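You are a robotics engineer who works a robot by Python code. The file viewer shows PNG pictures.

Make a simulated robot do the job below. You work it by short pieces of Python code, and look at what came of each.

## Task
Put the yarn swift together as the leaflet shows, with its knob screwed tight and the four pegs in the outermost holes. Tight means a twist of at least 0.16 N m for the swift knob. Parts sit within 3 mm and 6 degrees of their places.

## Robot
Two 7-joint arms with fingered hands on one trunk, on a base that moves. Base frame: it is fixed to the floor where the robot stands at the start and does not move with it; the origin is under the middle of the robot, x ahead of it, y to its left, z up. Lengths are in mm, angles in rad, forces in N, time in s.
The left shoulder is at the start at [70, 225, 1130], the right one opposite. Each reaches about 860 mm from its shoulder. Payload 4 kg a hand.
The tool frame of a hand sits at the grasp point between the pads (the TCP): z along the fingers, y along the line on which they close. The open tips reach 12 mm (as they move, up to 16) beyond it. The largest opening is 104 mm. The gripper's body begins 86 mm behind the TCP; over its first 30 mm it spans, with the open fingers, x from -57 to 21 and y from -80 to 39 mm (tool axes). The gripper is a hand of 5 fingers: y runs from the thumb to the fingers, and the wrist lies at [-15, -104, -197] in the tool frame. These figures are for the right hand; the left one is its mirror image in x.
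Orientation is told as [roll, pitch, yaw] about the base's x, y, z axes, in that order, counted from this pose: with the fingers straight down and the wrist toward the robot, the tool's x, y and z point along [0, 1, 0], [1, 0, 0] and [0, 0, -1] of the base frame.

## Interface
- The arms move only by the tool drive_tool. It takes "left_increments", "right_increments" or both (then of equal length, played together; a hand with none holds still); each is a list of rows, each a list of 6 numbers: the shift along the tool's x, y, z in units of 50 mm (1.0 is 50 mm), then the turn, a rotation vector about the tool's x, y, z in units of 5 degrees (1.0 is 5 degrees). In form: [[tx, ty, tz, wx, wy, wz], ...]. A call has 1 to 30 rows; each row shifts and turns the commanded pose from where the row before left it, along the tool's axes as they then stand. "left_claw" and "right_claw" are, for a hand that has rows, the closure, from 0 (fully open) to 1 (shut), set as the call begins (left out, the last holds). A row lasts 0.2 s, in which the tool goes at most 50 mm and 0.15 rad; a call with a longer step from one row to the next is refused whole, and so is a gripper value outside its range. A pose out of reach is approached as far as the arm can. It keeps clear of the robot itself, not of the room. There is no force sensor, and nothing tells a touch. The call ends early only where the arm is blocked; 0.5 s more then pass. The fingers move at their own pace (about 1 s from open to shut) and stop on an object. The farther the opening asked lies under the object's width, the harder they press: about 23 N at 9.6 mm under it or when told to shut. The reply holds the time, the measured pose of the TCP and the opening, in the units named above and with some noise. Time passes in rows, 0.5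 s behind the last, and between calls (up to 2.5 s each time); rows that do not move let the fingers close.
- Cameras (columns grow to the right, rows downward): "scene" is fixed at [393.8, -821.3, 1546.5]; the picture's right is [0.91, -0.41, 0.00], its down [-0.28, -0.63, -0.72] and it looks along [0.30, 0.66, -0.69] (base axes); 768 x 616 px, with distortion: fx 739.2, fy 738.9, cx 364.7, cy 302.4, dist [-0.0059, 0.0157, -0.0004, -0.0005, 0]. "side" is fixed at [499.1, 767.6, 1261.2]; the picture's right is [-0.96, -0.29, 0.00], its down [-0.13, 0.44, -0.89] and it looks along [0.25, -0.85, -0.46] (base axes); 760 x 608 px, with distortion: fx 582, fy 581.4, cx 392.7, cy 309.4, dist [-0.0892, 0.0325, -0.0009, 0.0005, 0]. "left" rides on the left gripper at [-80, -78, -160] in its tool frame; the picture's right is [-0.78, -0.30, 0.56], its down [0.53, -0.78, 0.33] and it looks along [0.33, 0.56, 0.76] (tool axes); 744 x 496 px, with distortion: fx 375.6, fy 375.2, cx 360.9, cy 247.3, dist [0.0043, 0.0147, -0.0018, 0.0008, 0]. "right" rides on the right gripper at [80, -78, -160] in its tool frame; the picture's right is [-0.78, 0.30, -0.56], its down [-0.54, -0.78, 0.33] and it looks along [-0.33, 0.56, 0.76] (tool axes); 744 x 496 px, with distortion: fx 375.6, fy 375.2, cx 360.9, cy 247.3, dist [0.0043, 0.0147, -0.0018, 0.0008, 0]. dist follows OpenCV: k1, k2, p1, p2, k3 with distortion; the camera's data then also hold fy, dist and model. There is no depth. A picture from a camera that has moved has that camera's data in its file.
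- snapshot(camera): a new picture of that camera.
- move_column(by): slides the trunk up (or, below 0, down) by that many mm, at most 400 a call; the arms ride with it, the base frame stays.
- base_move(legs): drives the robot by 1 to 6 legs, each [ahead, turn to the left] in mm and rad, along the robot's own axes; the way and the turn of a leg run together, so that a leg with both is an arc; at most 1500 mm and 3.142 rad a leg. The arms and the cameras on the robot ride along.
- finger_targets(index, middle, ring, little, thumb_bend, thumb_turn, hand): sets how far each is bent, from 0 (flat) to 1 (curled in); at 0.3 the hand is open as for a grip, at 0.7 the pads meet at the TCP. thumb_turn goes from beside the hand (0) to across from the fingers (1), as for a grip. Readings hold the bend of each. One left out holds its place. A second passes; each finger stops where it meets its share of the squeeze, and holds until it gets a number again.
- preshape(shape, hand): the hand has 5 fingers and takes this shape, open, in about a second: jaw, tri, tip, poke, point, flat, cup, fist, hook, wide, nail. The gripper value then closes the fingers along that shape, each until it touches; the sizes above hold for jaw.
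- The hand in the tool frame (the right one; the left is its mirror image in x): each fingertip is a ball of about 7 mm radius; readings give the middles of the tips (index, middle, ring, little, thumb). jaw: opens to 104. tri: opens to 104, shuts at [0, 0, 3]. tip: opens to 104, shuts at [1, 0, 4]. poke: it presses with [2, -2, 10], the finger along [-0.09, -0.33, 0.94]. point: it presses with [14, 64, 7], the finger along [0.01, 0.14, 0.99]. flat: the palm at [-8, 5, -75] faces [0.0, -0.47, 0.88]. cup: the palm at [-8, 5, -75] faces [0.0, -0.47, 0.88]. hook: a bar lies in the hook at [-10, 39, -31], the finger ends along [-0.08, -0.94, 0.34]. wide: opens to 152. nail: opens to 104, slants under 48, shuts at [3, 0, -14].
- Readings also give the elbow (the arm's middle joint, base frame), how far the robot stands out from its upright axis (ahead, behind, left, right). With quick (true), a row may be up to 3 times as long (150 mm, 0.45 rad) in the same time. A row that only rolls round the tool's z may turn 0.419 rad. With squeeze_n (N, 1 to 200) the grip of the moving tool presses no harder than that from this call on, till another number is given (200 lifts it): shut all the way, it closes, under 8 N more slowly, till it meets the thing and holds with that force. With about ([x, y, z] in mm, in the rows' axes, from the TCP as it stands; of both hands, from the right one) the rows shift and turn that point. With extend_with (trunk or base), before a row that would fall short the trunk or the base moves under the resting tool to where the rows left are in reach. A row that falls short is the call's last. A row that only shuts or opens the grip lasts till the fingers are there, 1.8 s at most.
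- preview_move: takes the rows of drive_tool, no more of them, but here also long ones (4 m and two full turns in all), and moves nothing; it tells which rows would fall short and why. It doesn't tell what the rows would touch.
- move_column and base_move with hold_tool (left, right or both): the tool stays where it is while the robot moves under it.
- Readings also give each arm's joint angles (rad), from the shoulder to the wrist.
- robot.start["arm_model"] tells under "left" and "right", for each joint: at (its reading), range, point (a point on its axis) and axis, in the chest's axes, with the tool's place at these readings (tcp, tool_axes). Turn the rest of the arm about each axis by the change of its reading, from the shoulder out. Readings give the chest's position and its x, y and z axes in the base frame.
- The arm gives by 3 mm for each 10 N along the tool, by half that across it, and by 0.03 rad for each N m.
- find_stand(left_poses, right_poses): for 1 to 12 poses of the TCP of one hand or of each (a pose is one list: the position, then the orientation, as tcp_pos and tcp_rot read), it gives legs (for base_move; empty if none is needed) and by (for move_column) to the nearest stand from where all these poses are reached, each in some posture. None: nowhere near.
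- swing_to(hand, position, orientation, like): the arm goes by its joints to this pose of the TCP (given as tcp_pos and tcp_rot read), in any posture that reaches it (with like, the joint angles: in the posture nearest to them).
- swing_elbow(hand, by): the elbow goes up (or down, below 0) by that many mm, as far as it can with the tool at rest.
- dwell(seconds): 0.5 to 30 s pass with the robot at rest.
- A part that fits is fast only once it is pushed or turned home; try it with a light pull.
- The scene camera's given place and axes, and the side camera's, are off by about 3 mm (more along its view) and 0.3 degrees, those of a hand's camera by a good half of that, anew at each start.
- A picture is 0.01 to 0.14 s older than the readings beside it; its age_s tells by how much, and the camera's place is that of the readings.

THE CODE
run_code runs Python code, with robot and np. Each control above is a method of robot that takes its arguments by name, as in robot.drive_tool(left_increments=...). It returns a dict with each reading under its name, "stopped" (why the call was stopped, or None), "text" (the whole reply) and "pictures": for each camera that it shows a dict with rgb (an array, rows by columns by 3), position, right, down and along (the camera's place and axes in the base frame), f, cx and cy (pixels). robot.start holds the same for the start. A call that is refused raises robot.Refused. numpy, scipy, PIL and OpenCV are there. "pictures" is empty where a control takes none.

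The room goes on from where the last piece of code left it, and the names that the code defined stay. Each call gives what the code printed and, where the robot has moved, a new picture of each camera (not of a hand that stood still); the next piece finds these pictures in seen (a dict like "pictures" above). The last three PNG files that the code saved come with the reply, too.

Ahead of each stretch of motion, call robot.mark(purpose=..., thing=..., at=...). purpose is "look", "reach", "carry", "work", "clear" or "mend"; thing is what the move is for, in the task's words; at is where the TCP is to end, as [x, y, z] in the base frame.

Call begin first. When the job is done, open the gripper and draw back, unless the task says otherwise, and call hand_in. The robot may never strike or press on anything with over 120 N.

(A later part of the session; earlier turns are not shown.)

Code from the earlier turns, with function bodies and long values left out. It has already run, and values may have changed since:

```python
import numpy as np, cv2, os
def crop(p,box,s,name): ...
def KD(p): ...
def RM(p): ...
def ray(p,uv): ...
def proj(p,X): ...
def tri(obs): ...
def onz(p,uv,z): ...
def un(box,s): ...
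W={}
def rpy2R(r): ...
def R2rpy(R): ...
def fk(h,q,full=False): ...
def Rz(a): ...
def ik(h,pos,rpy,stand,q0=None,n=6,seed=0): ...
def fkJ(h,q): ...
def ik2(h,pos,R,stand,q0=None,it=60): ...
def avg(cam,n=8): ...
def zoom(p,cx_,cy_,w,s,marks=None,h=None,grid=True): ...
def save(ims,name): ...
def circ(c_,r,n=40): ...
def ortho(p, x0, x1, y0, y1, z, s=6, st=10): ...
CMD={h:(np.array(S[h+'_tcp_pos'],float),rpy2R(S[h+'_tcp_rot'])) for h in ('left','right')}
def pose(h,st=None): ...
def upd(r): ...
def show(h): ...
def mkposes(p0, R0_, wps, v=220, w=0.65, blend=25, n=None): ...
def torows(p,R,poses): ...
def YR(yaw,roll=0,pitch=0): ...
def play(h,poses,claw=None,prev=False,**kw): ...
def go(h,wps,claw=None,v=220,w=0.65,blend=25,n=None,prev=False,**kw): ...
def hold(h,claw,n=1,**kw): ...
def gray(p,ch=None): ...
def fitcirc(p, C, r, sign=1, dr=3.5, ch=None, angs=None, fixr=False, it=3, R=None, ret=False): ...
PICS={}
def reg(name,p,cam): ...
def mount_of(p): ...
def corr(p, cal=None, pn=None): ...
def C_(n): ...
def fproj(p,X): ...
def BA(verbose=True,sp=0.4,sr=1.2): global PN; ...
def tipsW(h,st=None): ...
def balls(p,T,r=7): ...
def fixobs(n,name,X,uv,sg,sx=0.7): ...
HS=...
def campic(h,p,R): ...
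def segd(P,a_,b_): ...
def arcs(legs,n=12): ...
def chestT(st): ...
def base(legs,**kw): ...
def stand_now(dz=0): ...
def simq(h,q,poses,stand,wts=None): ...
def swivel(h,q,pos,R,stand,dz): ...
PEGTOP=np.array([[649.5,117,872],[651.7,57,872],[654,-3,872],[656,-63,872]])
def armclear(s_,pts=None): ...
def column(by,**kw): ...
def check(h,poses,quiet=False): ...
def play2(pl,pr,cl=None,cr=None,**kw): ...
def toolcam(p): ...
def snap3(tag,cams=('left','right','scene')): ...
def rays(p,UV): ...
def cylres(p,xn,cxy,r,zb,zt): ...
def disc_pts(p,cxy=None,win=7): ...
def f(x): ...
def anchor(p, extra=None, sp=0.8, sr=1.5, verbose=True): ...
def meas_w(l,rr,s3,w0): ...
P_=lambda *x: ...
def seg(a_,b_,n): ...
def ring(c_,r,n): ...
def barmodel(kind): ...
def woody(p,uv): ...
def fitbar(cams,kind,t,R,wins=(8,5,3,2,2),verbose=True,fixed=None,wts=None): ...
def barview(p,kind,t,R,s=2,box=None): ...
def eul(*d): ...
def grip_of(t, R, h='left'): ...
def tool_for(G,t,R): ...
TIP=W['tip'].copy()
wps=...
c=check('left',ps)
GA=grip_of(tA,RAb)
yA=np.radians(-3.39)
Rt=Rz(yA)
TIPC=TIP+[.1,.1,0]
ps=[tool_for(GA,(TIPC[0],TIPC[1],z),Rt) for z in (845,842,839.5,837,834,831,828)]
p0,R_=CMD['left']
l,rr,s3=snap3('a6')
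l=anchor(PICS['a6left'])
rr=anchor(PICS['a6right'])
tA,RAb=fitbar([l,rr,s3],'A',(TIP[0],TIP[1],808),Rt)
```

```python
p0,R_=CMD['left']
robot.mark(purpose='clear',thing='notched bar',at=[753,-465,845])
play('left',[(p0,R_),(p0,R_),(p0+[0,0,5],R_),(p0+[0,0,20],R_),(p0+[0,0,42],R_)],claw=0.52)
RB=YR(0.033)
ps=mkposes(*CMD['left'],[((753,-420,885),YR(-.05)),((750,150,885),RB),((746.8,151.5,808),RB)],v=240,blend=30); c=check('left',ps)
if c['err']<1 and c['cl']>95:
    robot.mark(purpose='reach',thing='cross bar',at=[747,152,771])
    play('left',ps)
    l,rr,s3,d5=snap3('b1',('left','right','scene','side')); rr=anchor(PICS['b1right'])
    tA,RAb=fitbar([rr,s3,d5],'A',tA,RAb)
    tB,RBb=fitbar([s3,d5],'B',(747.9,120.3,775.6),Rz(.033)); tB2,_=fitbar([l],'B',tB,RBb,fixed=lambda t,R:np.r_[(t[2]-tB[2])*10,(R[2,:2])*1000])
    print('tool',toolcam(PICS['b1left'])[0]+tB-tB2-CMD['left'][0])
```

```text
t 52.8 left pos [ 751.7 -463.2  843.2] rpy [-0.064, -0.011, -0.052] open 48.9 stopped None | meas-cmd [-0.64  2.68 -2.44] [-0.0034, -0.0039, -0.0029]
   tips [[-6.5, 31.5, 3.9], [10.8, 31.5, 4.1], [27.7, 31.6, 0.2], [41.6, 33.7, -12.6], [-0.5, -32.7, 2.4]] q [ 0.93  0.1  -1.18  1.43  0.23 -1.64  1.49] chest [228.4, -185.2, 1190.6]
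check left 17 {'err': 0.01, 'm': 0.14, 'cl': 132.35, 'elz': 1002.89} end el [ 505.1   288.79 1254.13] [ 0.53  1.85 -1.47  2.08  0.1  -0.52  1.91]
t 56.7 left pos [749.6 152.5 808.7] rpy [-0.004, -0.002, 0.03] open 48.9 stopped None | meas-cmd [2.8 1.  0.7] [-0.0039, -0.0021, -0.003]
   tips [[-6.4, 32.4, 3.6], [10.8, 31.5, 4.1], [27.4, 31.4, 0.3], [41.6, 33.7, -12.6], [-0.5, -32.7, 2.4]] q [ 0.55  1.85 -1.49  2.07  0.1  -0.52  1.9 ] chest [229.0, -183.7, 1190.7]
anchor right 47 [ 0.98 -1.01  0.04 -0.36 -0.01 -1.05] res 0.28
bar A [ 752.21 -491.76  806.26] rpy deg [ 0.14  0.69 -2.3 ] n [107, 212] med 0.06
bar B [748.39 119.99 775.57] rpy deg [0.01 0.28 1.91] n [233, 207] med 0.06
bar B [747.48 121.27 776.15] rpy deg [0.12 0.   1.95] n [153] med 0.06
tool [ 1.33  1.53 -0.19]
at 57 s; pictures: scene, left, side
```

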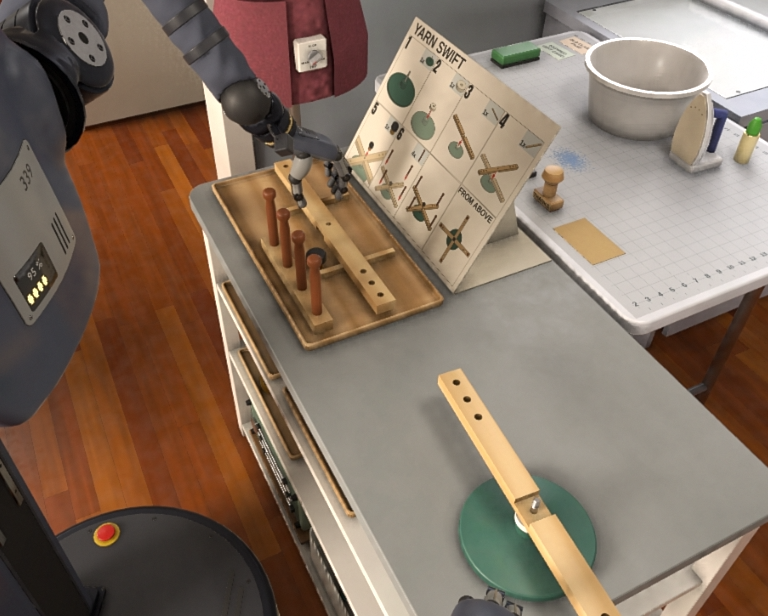

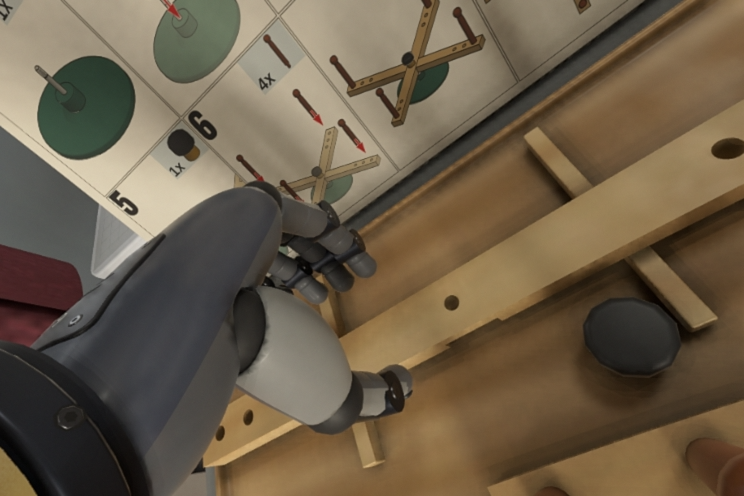

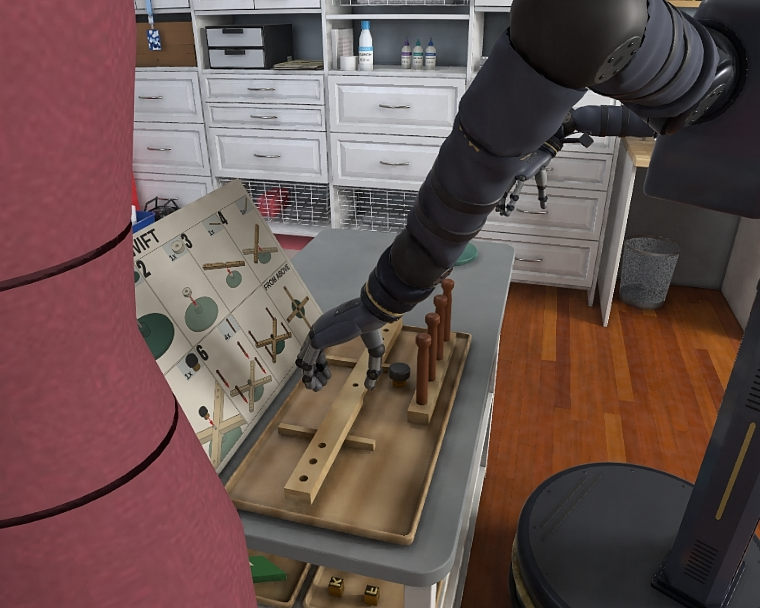

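```python
pg=np.array([746.2,151.0,770.6])
go('left',[(pg,RB)],v=80)
hold('left',0.82,n=2,squeeze_n=200)
robot.mark(purpose='carry',thing='cross bar',at=[784,-494,802])
go('left',[(pg+[0,0,45],RB)],v=70)
l,s3,d5=snap3('b2',('left','scene','side'))
tB,RBb=fitbar([l,s3,d5],'B',(748.4,120,820),Rz(.033)@eul(3,0,0),wins=(12,8,5,3,2,2))
save([barview(l,'B',tB,RBb,2)],'a.png'); save([barview(s3,'B',tB,RBb,4),barview(d5,'B',tB,RBb,4)],'b.png')
```

```text
t 58.1 left pos [746.4 154.  771.4] rpy [-0.002, -0.002, 0.032] open 48.9 stopped None | meas-cmd [0.2 3.  0.8] [-0.0019, -0.0021, -0.001]
   tips [[-6.4, 32.4, 3.6], [10.8, 31.5, 4.1], [27.4, 31.4, 0.3], [41.6, 33.7, -12.6], [-0.5, -32.7, 2.4]] q [ 0.57  1.76 -1.58  2.   -0.04 -0.53  2.02] chest [229.1, -183.7, 1190.7]
t 59.6 left pos [748.2 154.5 771.2] rpy [-0.004, -0.002, 0.032] open 26.2 stopped None | meas-cmd [2.  3.5 0.6] [-0.0039, -0.0021, -0.001]
   tips [[-6.0, 20.5, 4.1], [10.6, 21.0, 3.1], [28.1, 20.0, 0.0], [42.2, 18.6, -11.3], [-0.4, -19.6, 2.5]] q [ 0.57  1.75 -1.58  2.   -0.04 -0.53  2.02] chest [229.1, -183.7, 1190.7]
t 61.7 left pos [747.5 152.  814.8] rpy [-0.002, -0.002, 0.032] open 25.8 stopped None | meas-cmd [ 1.3  1.  -0.8] [-0.0019, -0.0021, -0.001]
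   tips [[-6.0, 20.5, 4.1], [10.6, 21.0, 3.1], [28.1, 20.0, 0.0], [42.2, 18.6, -11.3], [-0.6, -20.8, 3.3]] q [ 0.55  1.87 -1.48  2.09  0.12 -0.52  1.89] chest [229.3, -183.6, 1190.7]
bar B [749.1  118.68 817.62] rpy deg [2.82 0.44 4.43] n [117, 199, 159] med 0.3
at 62 s; pictures: scene, left, side, a.png, b.png
```

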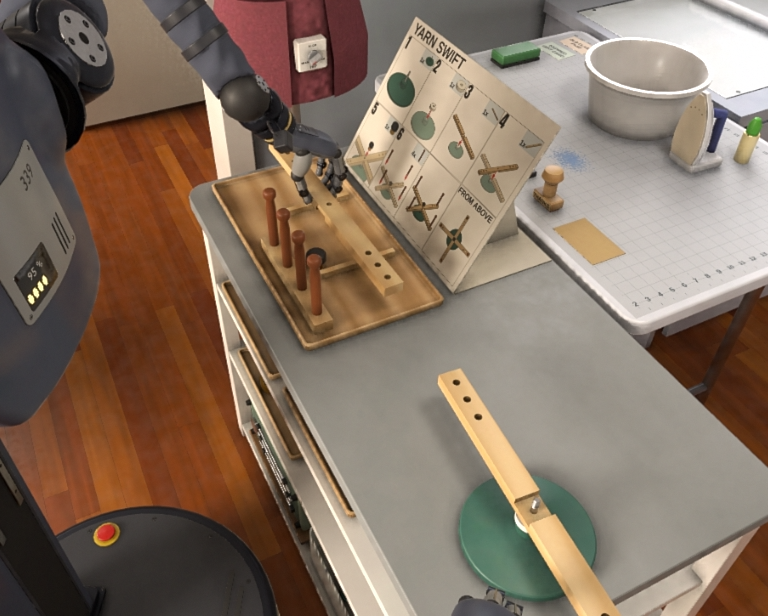

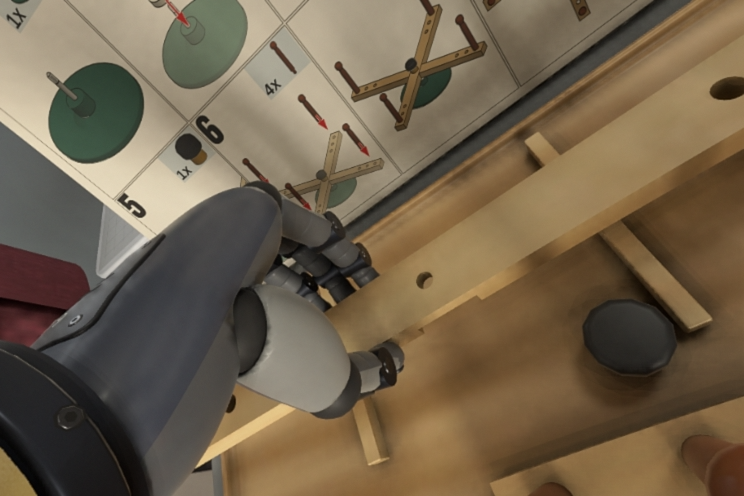

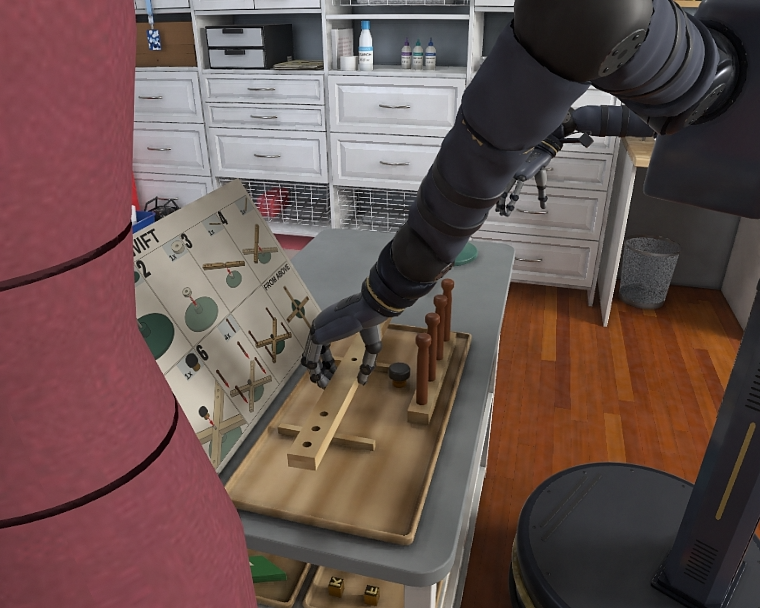

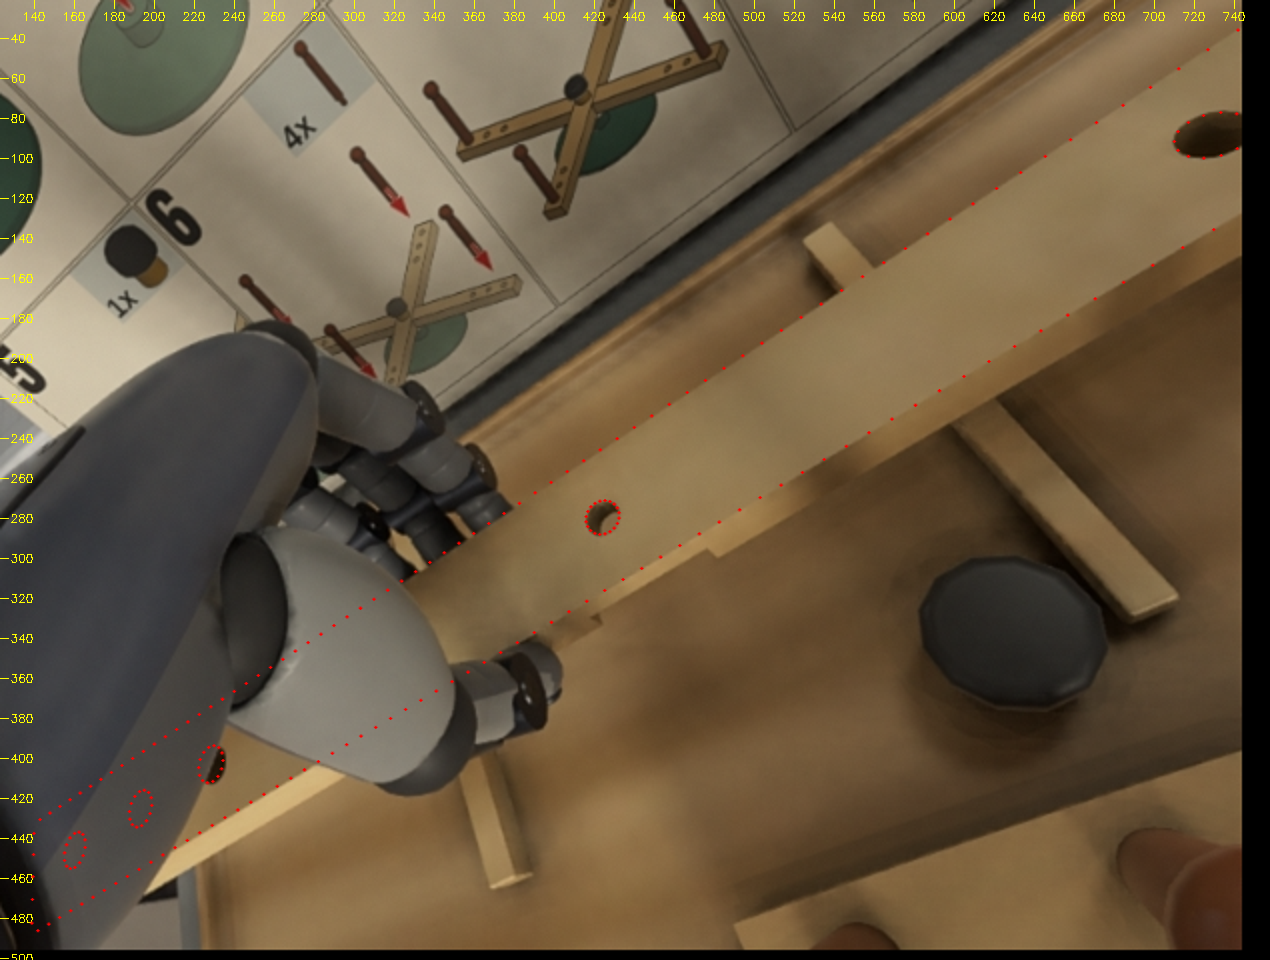

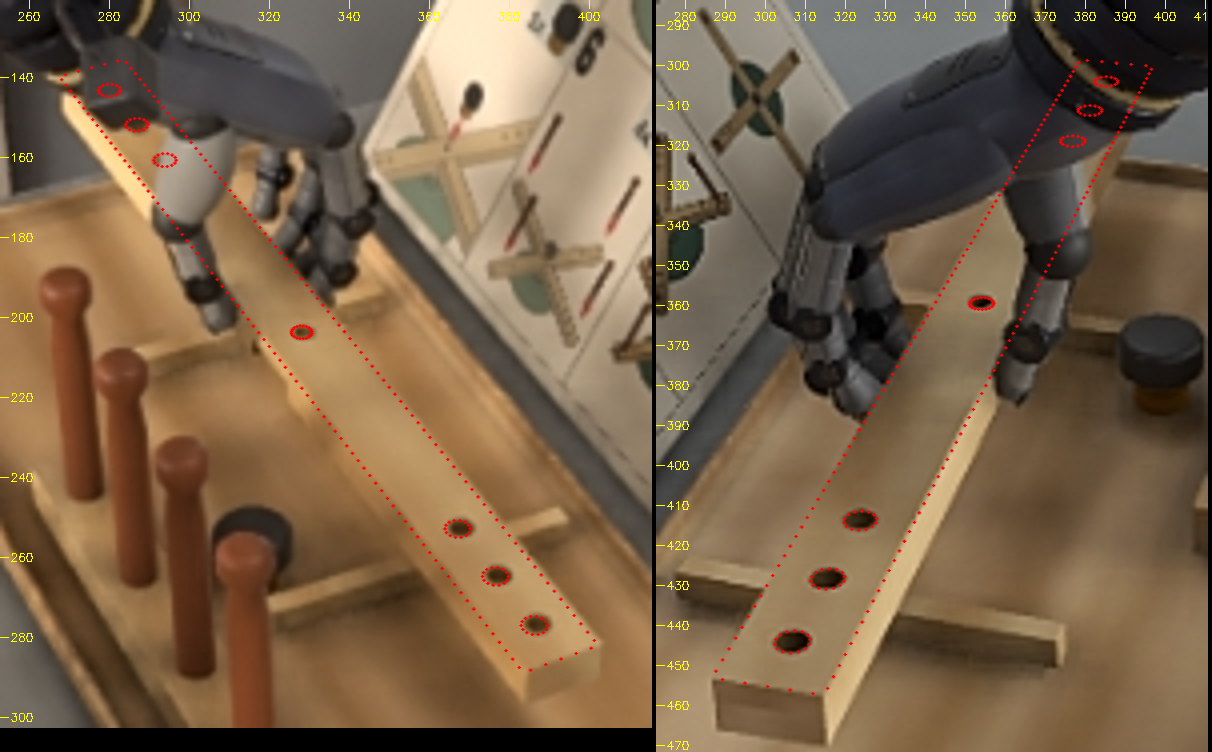

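```python
GB=grip_of(tB,RBb); print(GB[0]); yB=np.radians(-92.3)
wps=[tool_for(GB,(755,110,868),Rz(0.04)),tool_for(GB,(755,-110,872),Rz(-0.1)),tool_for(GB,(753,-400,872),Rz(yB+.1)),tool_for(GB,(TIP[0],TIP[1]+6,868),Rz(yB)),tool_for(GB,(TIP[0],TIP[1],843),Rz(yB))]
ps=mkposes(*CMD['left'],wps,v=200,w=.62,blend=25); c=check('left',ps)
pr_,Rr_=CMD['right']; RH=pr_+HS[:,:3]@Rr_.T
LF=np.array([[878+(z-744)*.58,y,z] for z in range(744,1005,20) for y in range(-90,340,20)])
mr=ml=mp=1e9
for p,R in ps:
    t=p+R@GB[0]; Rb=R@GB[1]; a_,b_=t+Rb@[0,-215,-9],t+Rb@[0,215,-9]
    mr=min(mr,(segd(RH,a_,b_)-HS[:,3]-19).min()); ml=min(ml,segd(LF,a_,b_).min()-19); mp=min(mp,segd(PEGTOP-[0,0,10],a_,b_).min()-31)
print(len(ps),mr,ml,mp)
if c['err']<1 and c['cl']>95 and c['m']>.05 and min(mr,ml,mp)>30:
    robot.mark(purpose='carry',thing='cross bar',at=[784,-494,802])
    play('left',ps)
    l,rr,s3,d5=snap3('b3',('left','right','scene','side')); l=anchor(PICS['b3left']); rr=anchor(PICS['b3right'])
    tB,RBb=fitbar([l,rr,s3],'B',(TIP[0],TIP[1],842),Rz(yB),wins=(12,8,5,3,2,2)); print('hole bottom - tip',tB+RBb@[0,0,-9.1]-TIP)
    tA2,RA2=fitbar([rr,s3,d5],'A',tA,RAb,wins=(3,2,2))
    save([barview(l,'B',tB,RBb,2)],'a.png'); save([barview(s3,'B',tB,RBb,3),barview(rr,'B',tB,RBb,2)],'b.png')
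```

```text
[-32.39   1.84  -2.02]
check left 24 {'err': 0.04, 'm': 0.19, 'cl': 157.01, 'elz': 1051.11} end el [ 676.22 -113.12 1052.92] [ 1.11  0.17 -1.17  0.95  1.42 -1.   -0.61]
24 61.31604843654631 24.086278568536514 66.19335711141932
at 62 s; pictures: none, as the robot has not moved
```

```python
wps=[tool_for(GB,(752,110,868),Rz(0.04)),tool_for(GB,(745,-160,872),Rz(-0.05)),tool_for(GB,(748,-420,872),Rz(yB+.1)),tool_for(GB,(TIP[0],TIP[1]+6,868),Rz(yB)),tool_for(GB,(TIP[0],TIP[1],843),Rz(yB))]
ps=mkposes(*CMD['left'],wps,v=200,w=.62,blend=25); c=check('left',ps)
mr=ml=mp=1e9
for p,R in ps:
    t=p+R@GB[0]; Rb=R@GB[1]; a_,b_=t+Rb@[0,-215,-9],t+Rb@[0,215,-9]
    mr=min(mr,(segd(RH,a_,b_)-HS[:,3]-19).min()); ml=min(ml,segd(LF,a_,b_).min()-19); mp=min(mp,segd(PEGTOP-[0,0,10],a_,b_).min()-31)
print(len(ps),mr,ml,mp)
if c['err']<1 and c['cl']>95 and c['m']>.05 and min(mr,ml,mp)>30:
    robot.mark(purpose='carry',thing='cross bar',at=[784,-494,802])
    play('left',ps)
    l,rr,s3,d5=snap3('b3',('left','right','scene','side')); l=anchor(PICS['b3left']); rr=anchor(PICS['b3right'])
    tB,RBb=fitbar([l,rr,s3],'B',(TIP[0],TIP[1],842),Rz(yB),wins=(12,8,5,3,2,2)); print('hole bottom - tip',tB+RBb@[0,0,-9.1]-TIP)
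    tA2,RA2=fitbar([rr,s3,d5],'A',tA,RAb,wins=(3,2,2))
    save([barview(l,'B',tB,RBb,2)],'a.png'); save([barview(s3,'B',tB,RBb,3),barview(rr,'B',tB,RBb,2)],'b.png')
```

```text
check left 25 {'err': 0.05, 'm': 0.15, 'cl': 157.17, 'elz': 1051.62} end el [ 677.81 -112.51 1055.8 ] [ 1.12  0.18 -1.19  0.95  1.45 -0.99 -0.6 ]
25 61.31604843654631 47.412061317902314 60.45075189293722
t 67.8 left pos [ 783.2 -491.1  839.1] rpy [-0.052, -0.015, -1.658] open 26.4 stopped None | meas-cmd [-0.62  2.01 -0.28] [-0.0049, 0.0035, -0.0032]
   tips [[-6.0, 20.5, 4.1], [9.7, 20.5, 3.4], [26.4, 20.2, -0.5], [42.2, 18.6, -11.3], [-0.6, -20.8, 3.3]] q [ 1.12  0.19 -1.19  0.96  1.45 -0.99 -0.61] chest [229.2, -184.1, 1190.2]
anchor left 45 [-0.2  -0.93 -0.68 -0.38 -0.    0.1 ] res 0.19
anchor right 21 [ 0.57 -1.01  0.21  0.14 -0.01 -0.86] res 0.2
bar B [ 748.12 -490.03  841.28] rpy deg [  2.7   -0.48 -92.21] n [115, 177, 245] med 0.12
hole bottom - tip [-2.99  2.07 12.06]
bar A [ 751.7  -492.18  807.09] rpy deg [ 0.04  1.42 -2.34] n [79, 196, 248] med 0.12
at 68 s; pictures: scene, left, side, a.png
```

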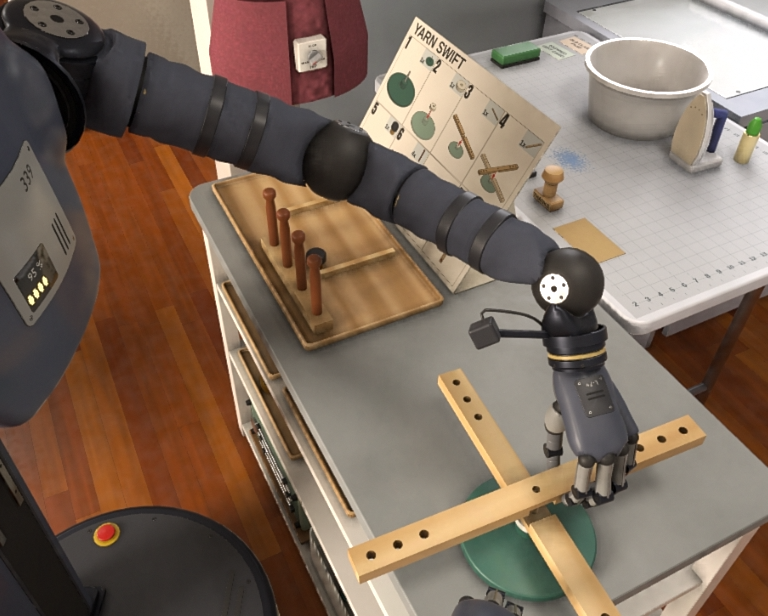

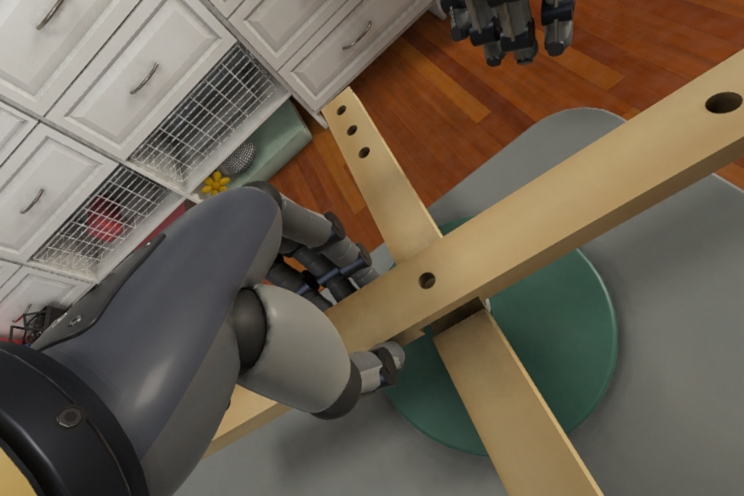

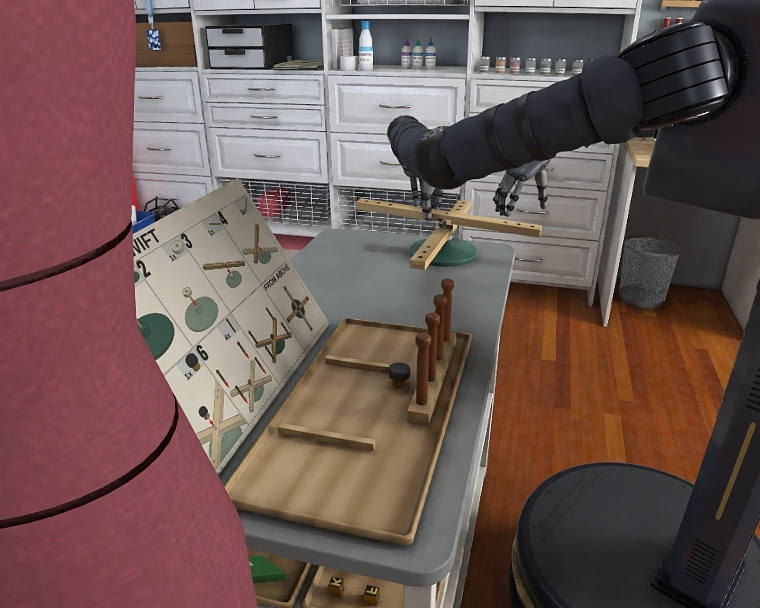

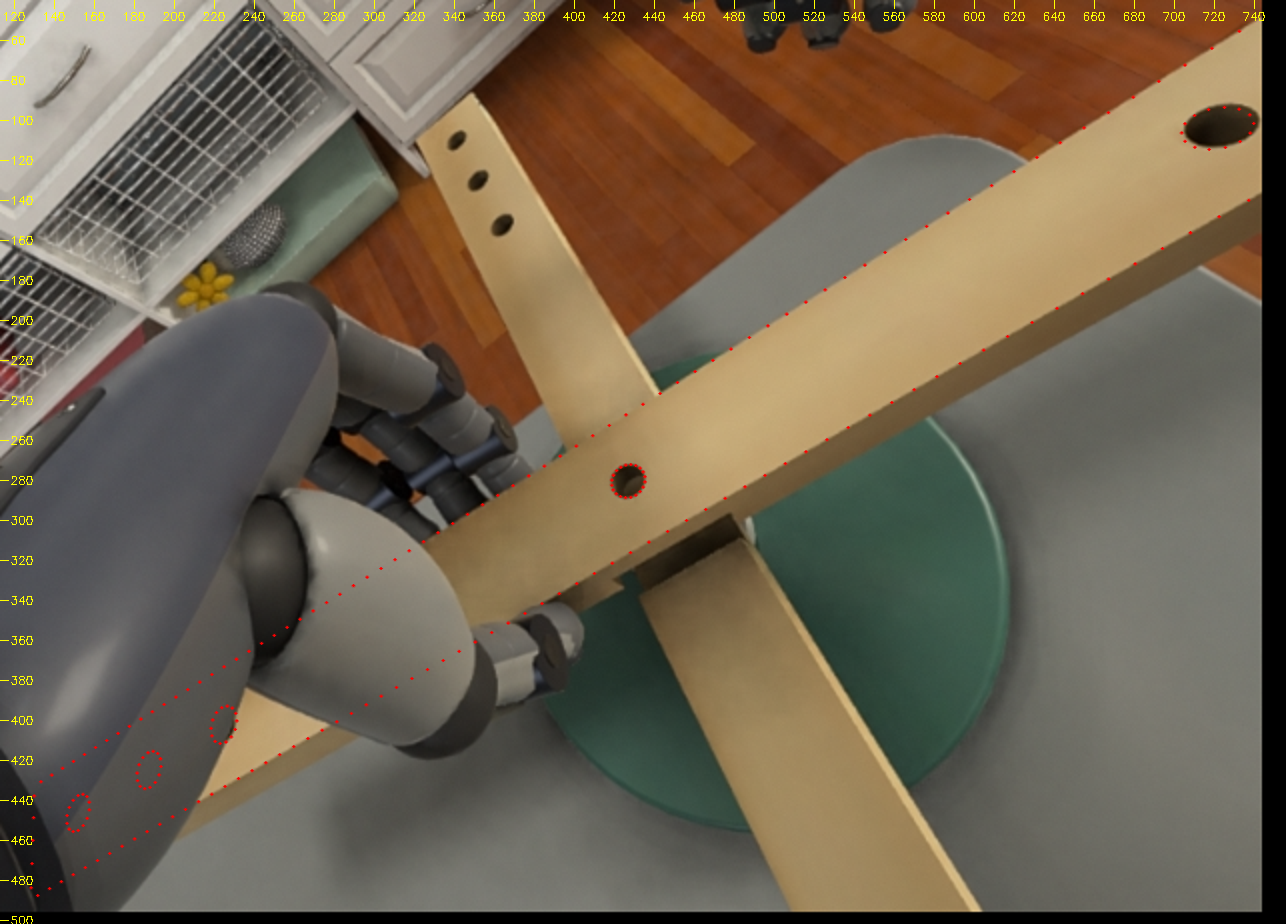

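```python
GB=grip_of(tB,RBb); yB=np.radians(-92.33)
go('left',[tool_for(GB,(TIP[0]+.2,TIP[1],832.5),Rz(yB))],n=4)
def measB(tag,z):
    global tB,RBb,l,rr,s3,d5
    l,rr,s3,d5=snap3(tag,('left','right','scene','side')); l=anchor(PICS[tag+'left']); rr=anchor(PICS[tag+'right'])
    tB,RBb=fitbar([l,rr,s3],'B',(TIP[0],TIP[1],z),Rz(yB),wins=(8,5,3,2,2)); print('hole bottom - tip',tB+RBb@[0,0,-9.1]-TIP)
    t2,R2=fitbar([s3,d5,rr],'B',tB,RBb,wins=(2,2))
    return fitbar([l,s3,d5],'A',tA,RAb,wins=(5,3,2,2))
tA2,RA2=measB('b4',832.5)
save([zoom(l,430,300,150,4),zoom(rr,450,120,100,5),zoom(s3,535,500,80,6)],'a.png')
```

```text
t 69.0 left pos [ 788.4 -493.2  827.6] rpy [-0.092, -0.005, -1.658] open 25.6 stopped None | meas-cmd [ 1.1   2.13 -1.3 ] [-0.0017, -0.0042, -0.0012]
   tips [[-4.7, 21.0, 4.3], [10.5, 21.1, 3.7], [27.4, 20.0, 0.6], [42.2, 18.6, -11.3], [0.5, -21.6, 3.7]] q [ 1.12  0.14 -1.16  0.83  1.49 -1.02 -0.69] chest [229.2, -184.1, 1190.2]
anchor left 55 [ 0.03 -0.5   0.24 -0.43  0.14  0.06] res 0.15
anchor right 17 [ 0.6  -0.7   0.26  0.1  -0.13 -0.69] res 0.17
bar B [ 752.21 -491.85  831.69] rpy deg [  0.38   0.35 -92.63] n [113, 182, 243] med 0.12
hole bottom - tip [0.74 0.4  2.46]
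bar B [ 752.24 -491.7   831.53] rpy deg [  0.39   0.39 -92.66] n [243, 262, 181] med 0.12
bar A [ 751.71 -492.32  807.47] rpy deg [ 0.05  1.07 -2.28] n [151, 179, 251] med 0.12
at 69 s; pictures: scene, left, side, a.png
```

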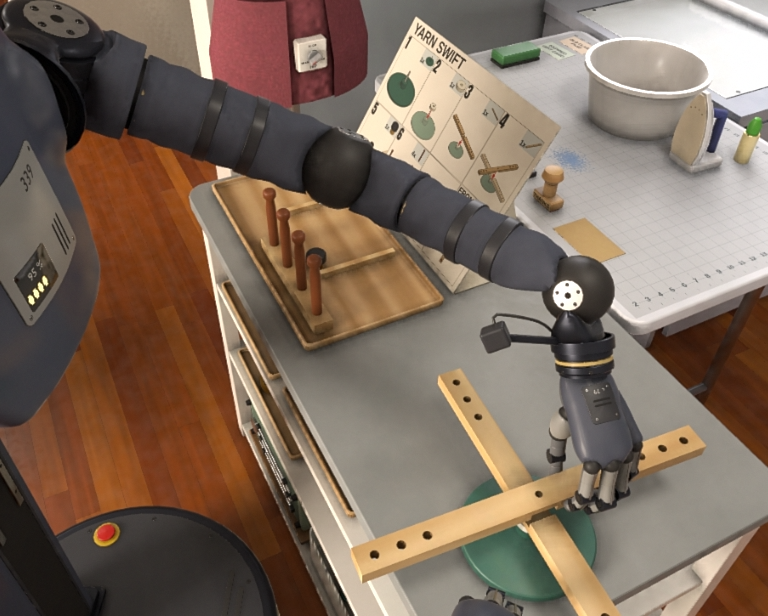

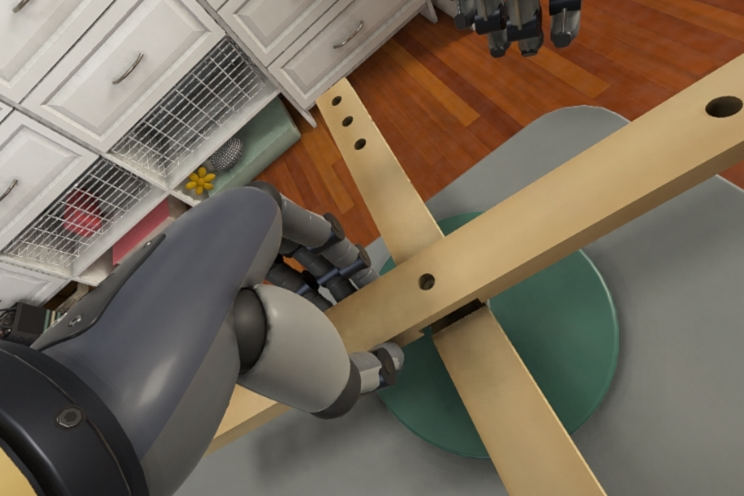

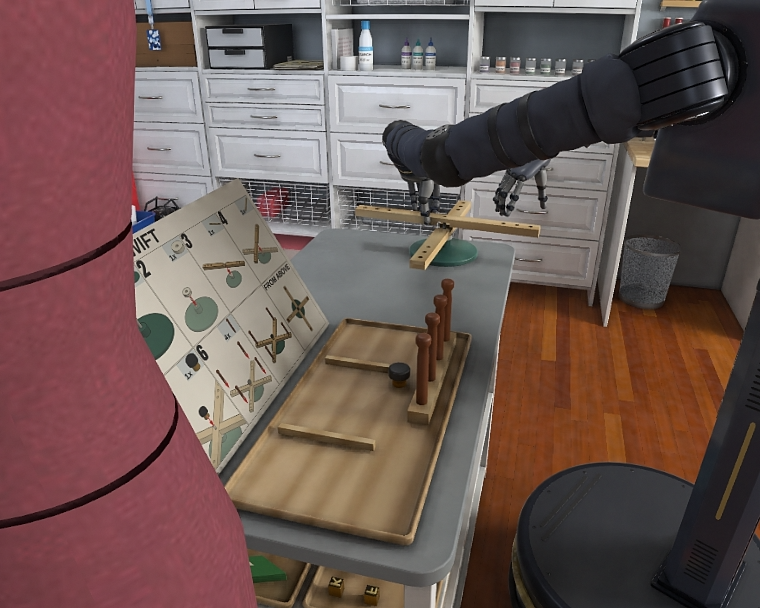

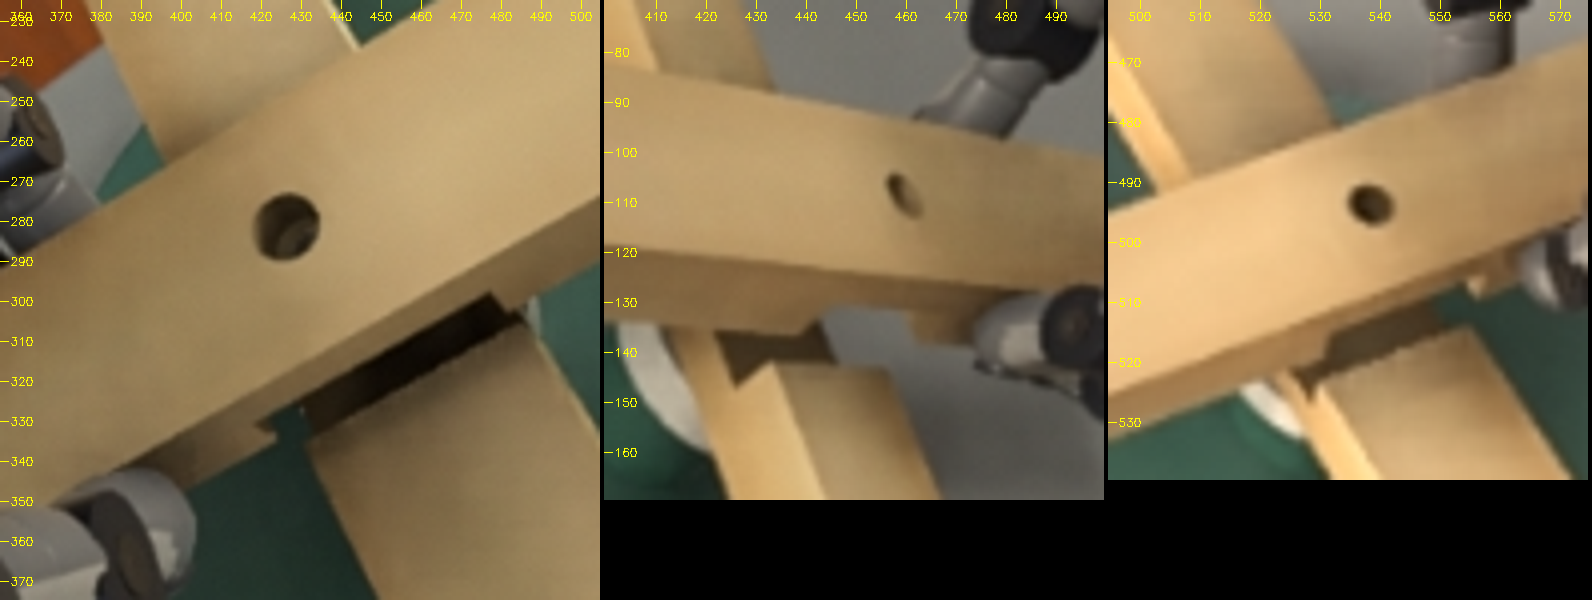

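```python
GB=grip_of(tB,RBb); yB=np.radians(-92.3)
play('left',[tool_for(GB,(751.65,-492.3,z),Rz(yB)) for z in (830.3,828.5,826.5,824.5,822,819.5,817)])
tA2,RA2=measB('b5',817)
save([zoom(l,430,300,150,4),zoom(rr,450,120,100,5),zoom(s3,535,500,80,6)],'a.png')
```

```text
t 70.6 left pos [ 787.7 -492.3  812.4] rpy [-0.105, -0.01, -1.651] open 25.5 stopped None | meas-cmd [ 0.96  3.29 -1.59] [0.0002, 0.0023, -0.0001]
   tips [[-4.7, 21.0, 4.3], [11.3, 20.9, 3.9], [27.4, 20.0, 0.6], [42.2, 18.6, -11.3], [0.5, -21.6, 3.7]] q [ 1.1   0.12 -1.15  0.79  1.5  -1.   -0.72] chest [229.3, -184.0, 1190.2]
anchor left 46 [ 0.21 -1.5   0.49 -0.77  0.25  0.19] res 0.17
anchor right 17 [ 0.96 -1.72  0.06 -0.06 -0.14 -1.46] res 0.19
bar B [ 752.51 -491.92  817.45] rpy deg [ -0.13  -0.32 -91.86] n [111, 184, 242] med 0.24
hole bottom - tip [  0.96   0.23 -11.78]
bar B [ 752.55 -491.84  817.32] rpy deg [ -0.24  -0.72 -91.78] n [242, 245, 185] med 0.21
bar A [ 751.71 -492.4   807.74] rpy deg [-0.08  0.77 -2.38] n [148, 175, 256] med 0.13
at 71 s; pictures: scene, left, side, a.png
```

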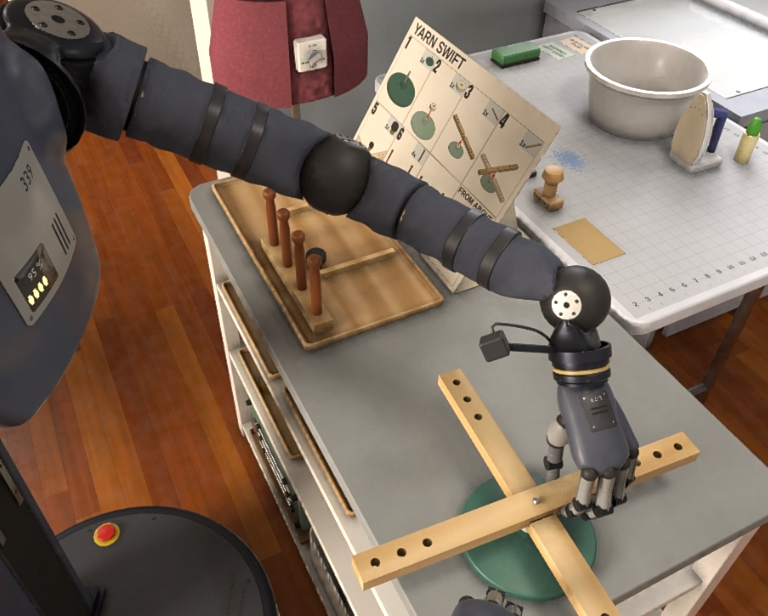

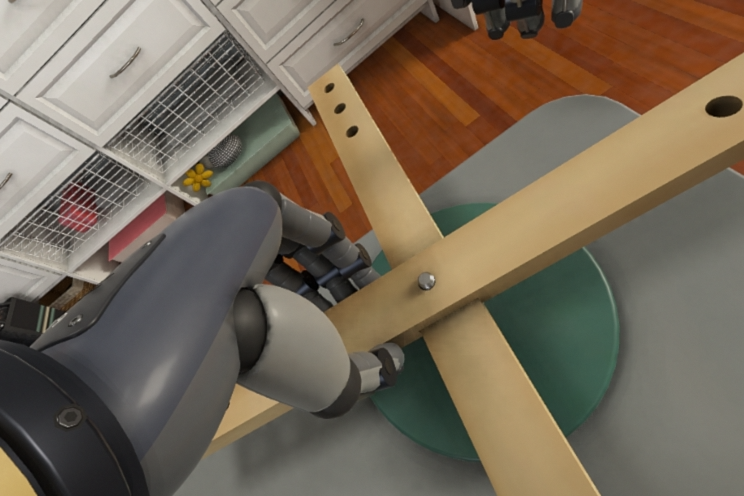

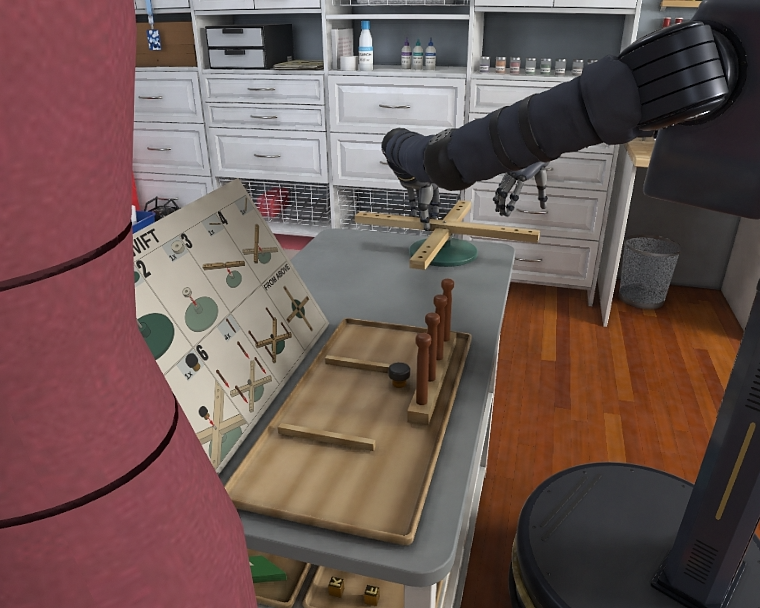

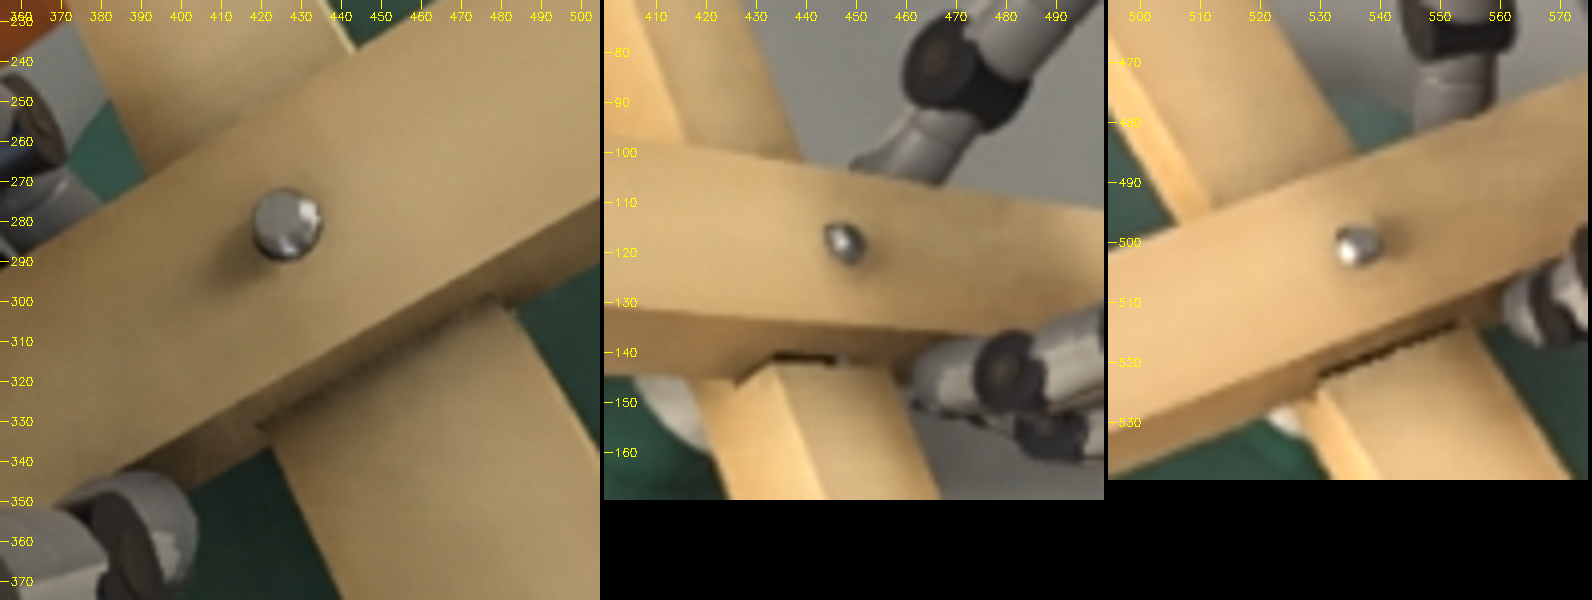

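```python
p0,R_=CMD['left']
go('left',[(p0+[-.3,-.1,-11.3],R_)],n=5)
tA2,RA2=measB('b6',807.5)
save([zoom(l,430,300,150,4),zoom(rr,440,125,100,5),zoom(s3,535,505,80,6)],'a.png')
```

```text
t 71.9 left pos [ 787.5 -493.   803. ] rpy [-0.105, -0.01, -1.651] open 26.0 stopped None | meas-cmd [1.06 2.69 0.31] [0.0002, 0.0023, -0.0001]
   tips [[-6.6, 21.1, 4.2], [11.3, 20.9, 3.9], [27.4, 20.0, 0.6], [42.2, 18.6, -11.3], [0.5, -21.6, 3.7]] q [ 1.09  0.1  -1.15  0.76  1.5  -0.99 -0.75] chest [229.2, -184.0, 1190.2]
anchor left 44 [-1.11  0.02 -0.8   0.02  0.13  0.  ] res 0.1
anchor right 17 [ 0.78 -1.11  0.18  0.03 -0.17 -1.02] res 0.17
bar B [ 752.04 -492.46  807.8 ] rpy deg [ -1.02  -0.27 -91.99] n [102, 170, 237] med 0.12
hole bottom - tip [  0.35  -0.3  -21.42]
bar B [ 752.28 -492.22  807.41] rpy deg [ -0.97  -0.02 -92.05] n [237, 233, 170] med 0.12
bar A [ 751.81 -492.32  807.8 ] rpy deg [-0.09  1.08 -2.35] n [155, 191, 259] med 0.11
at 72 s; pictures: scene, left, side, a.png
```

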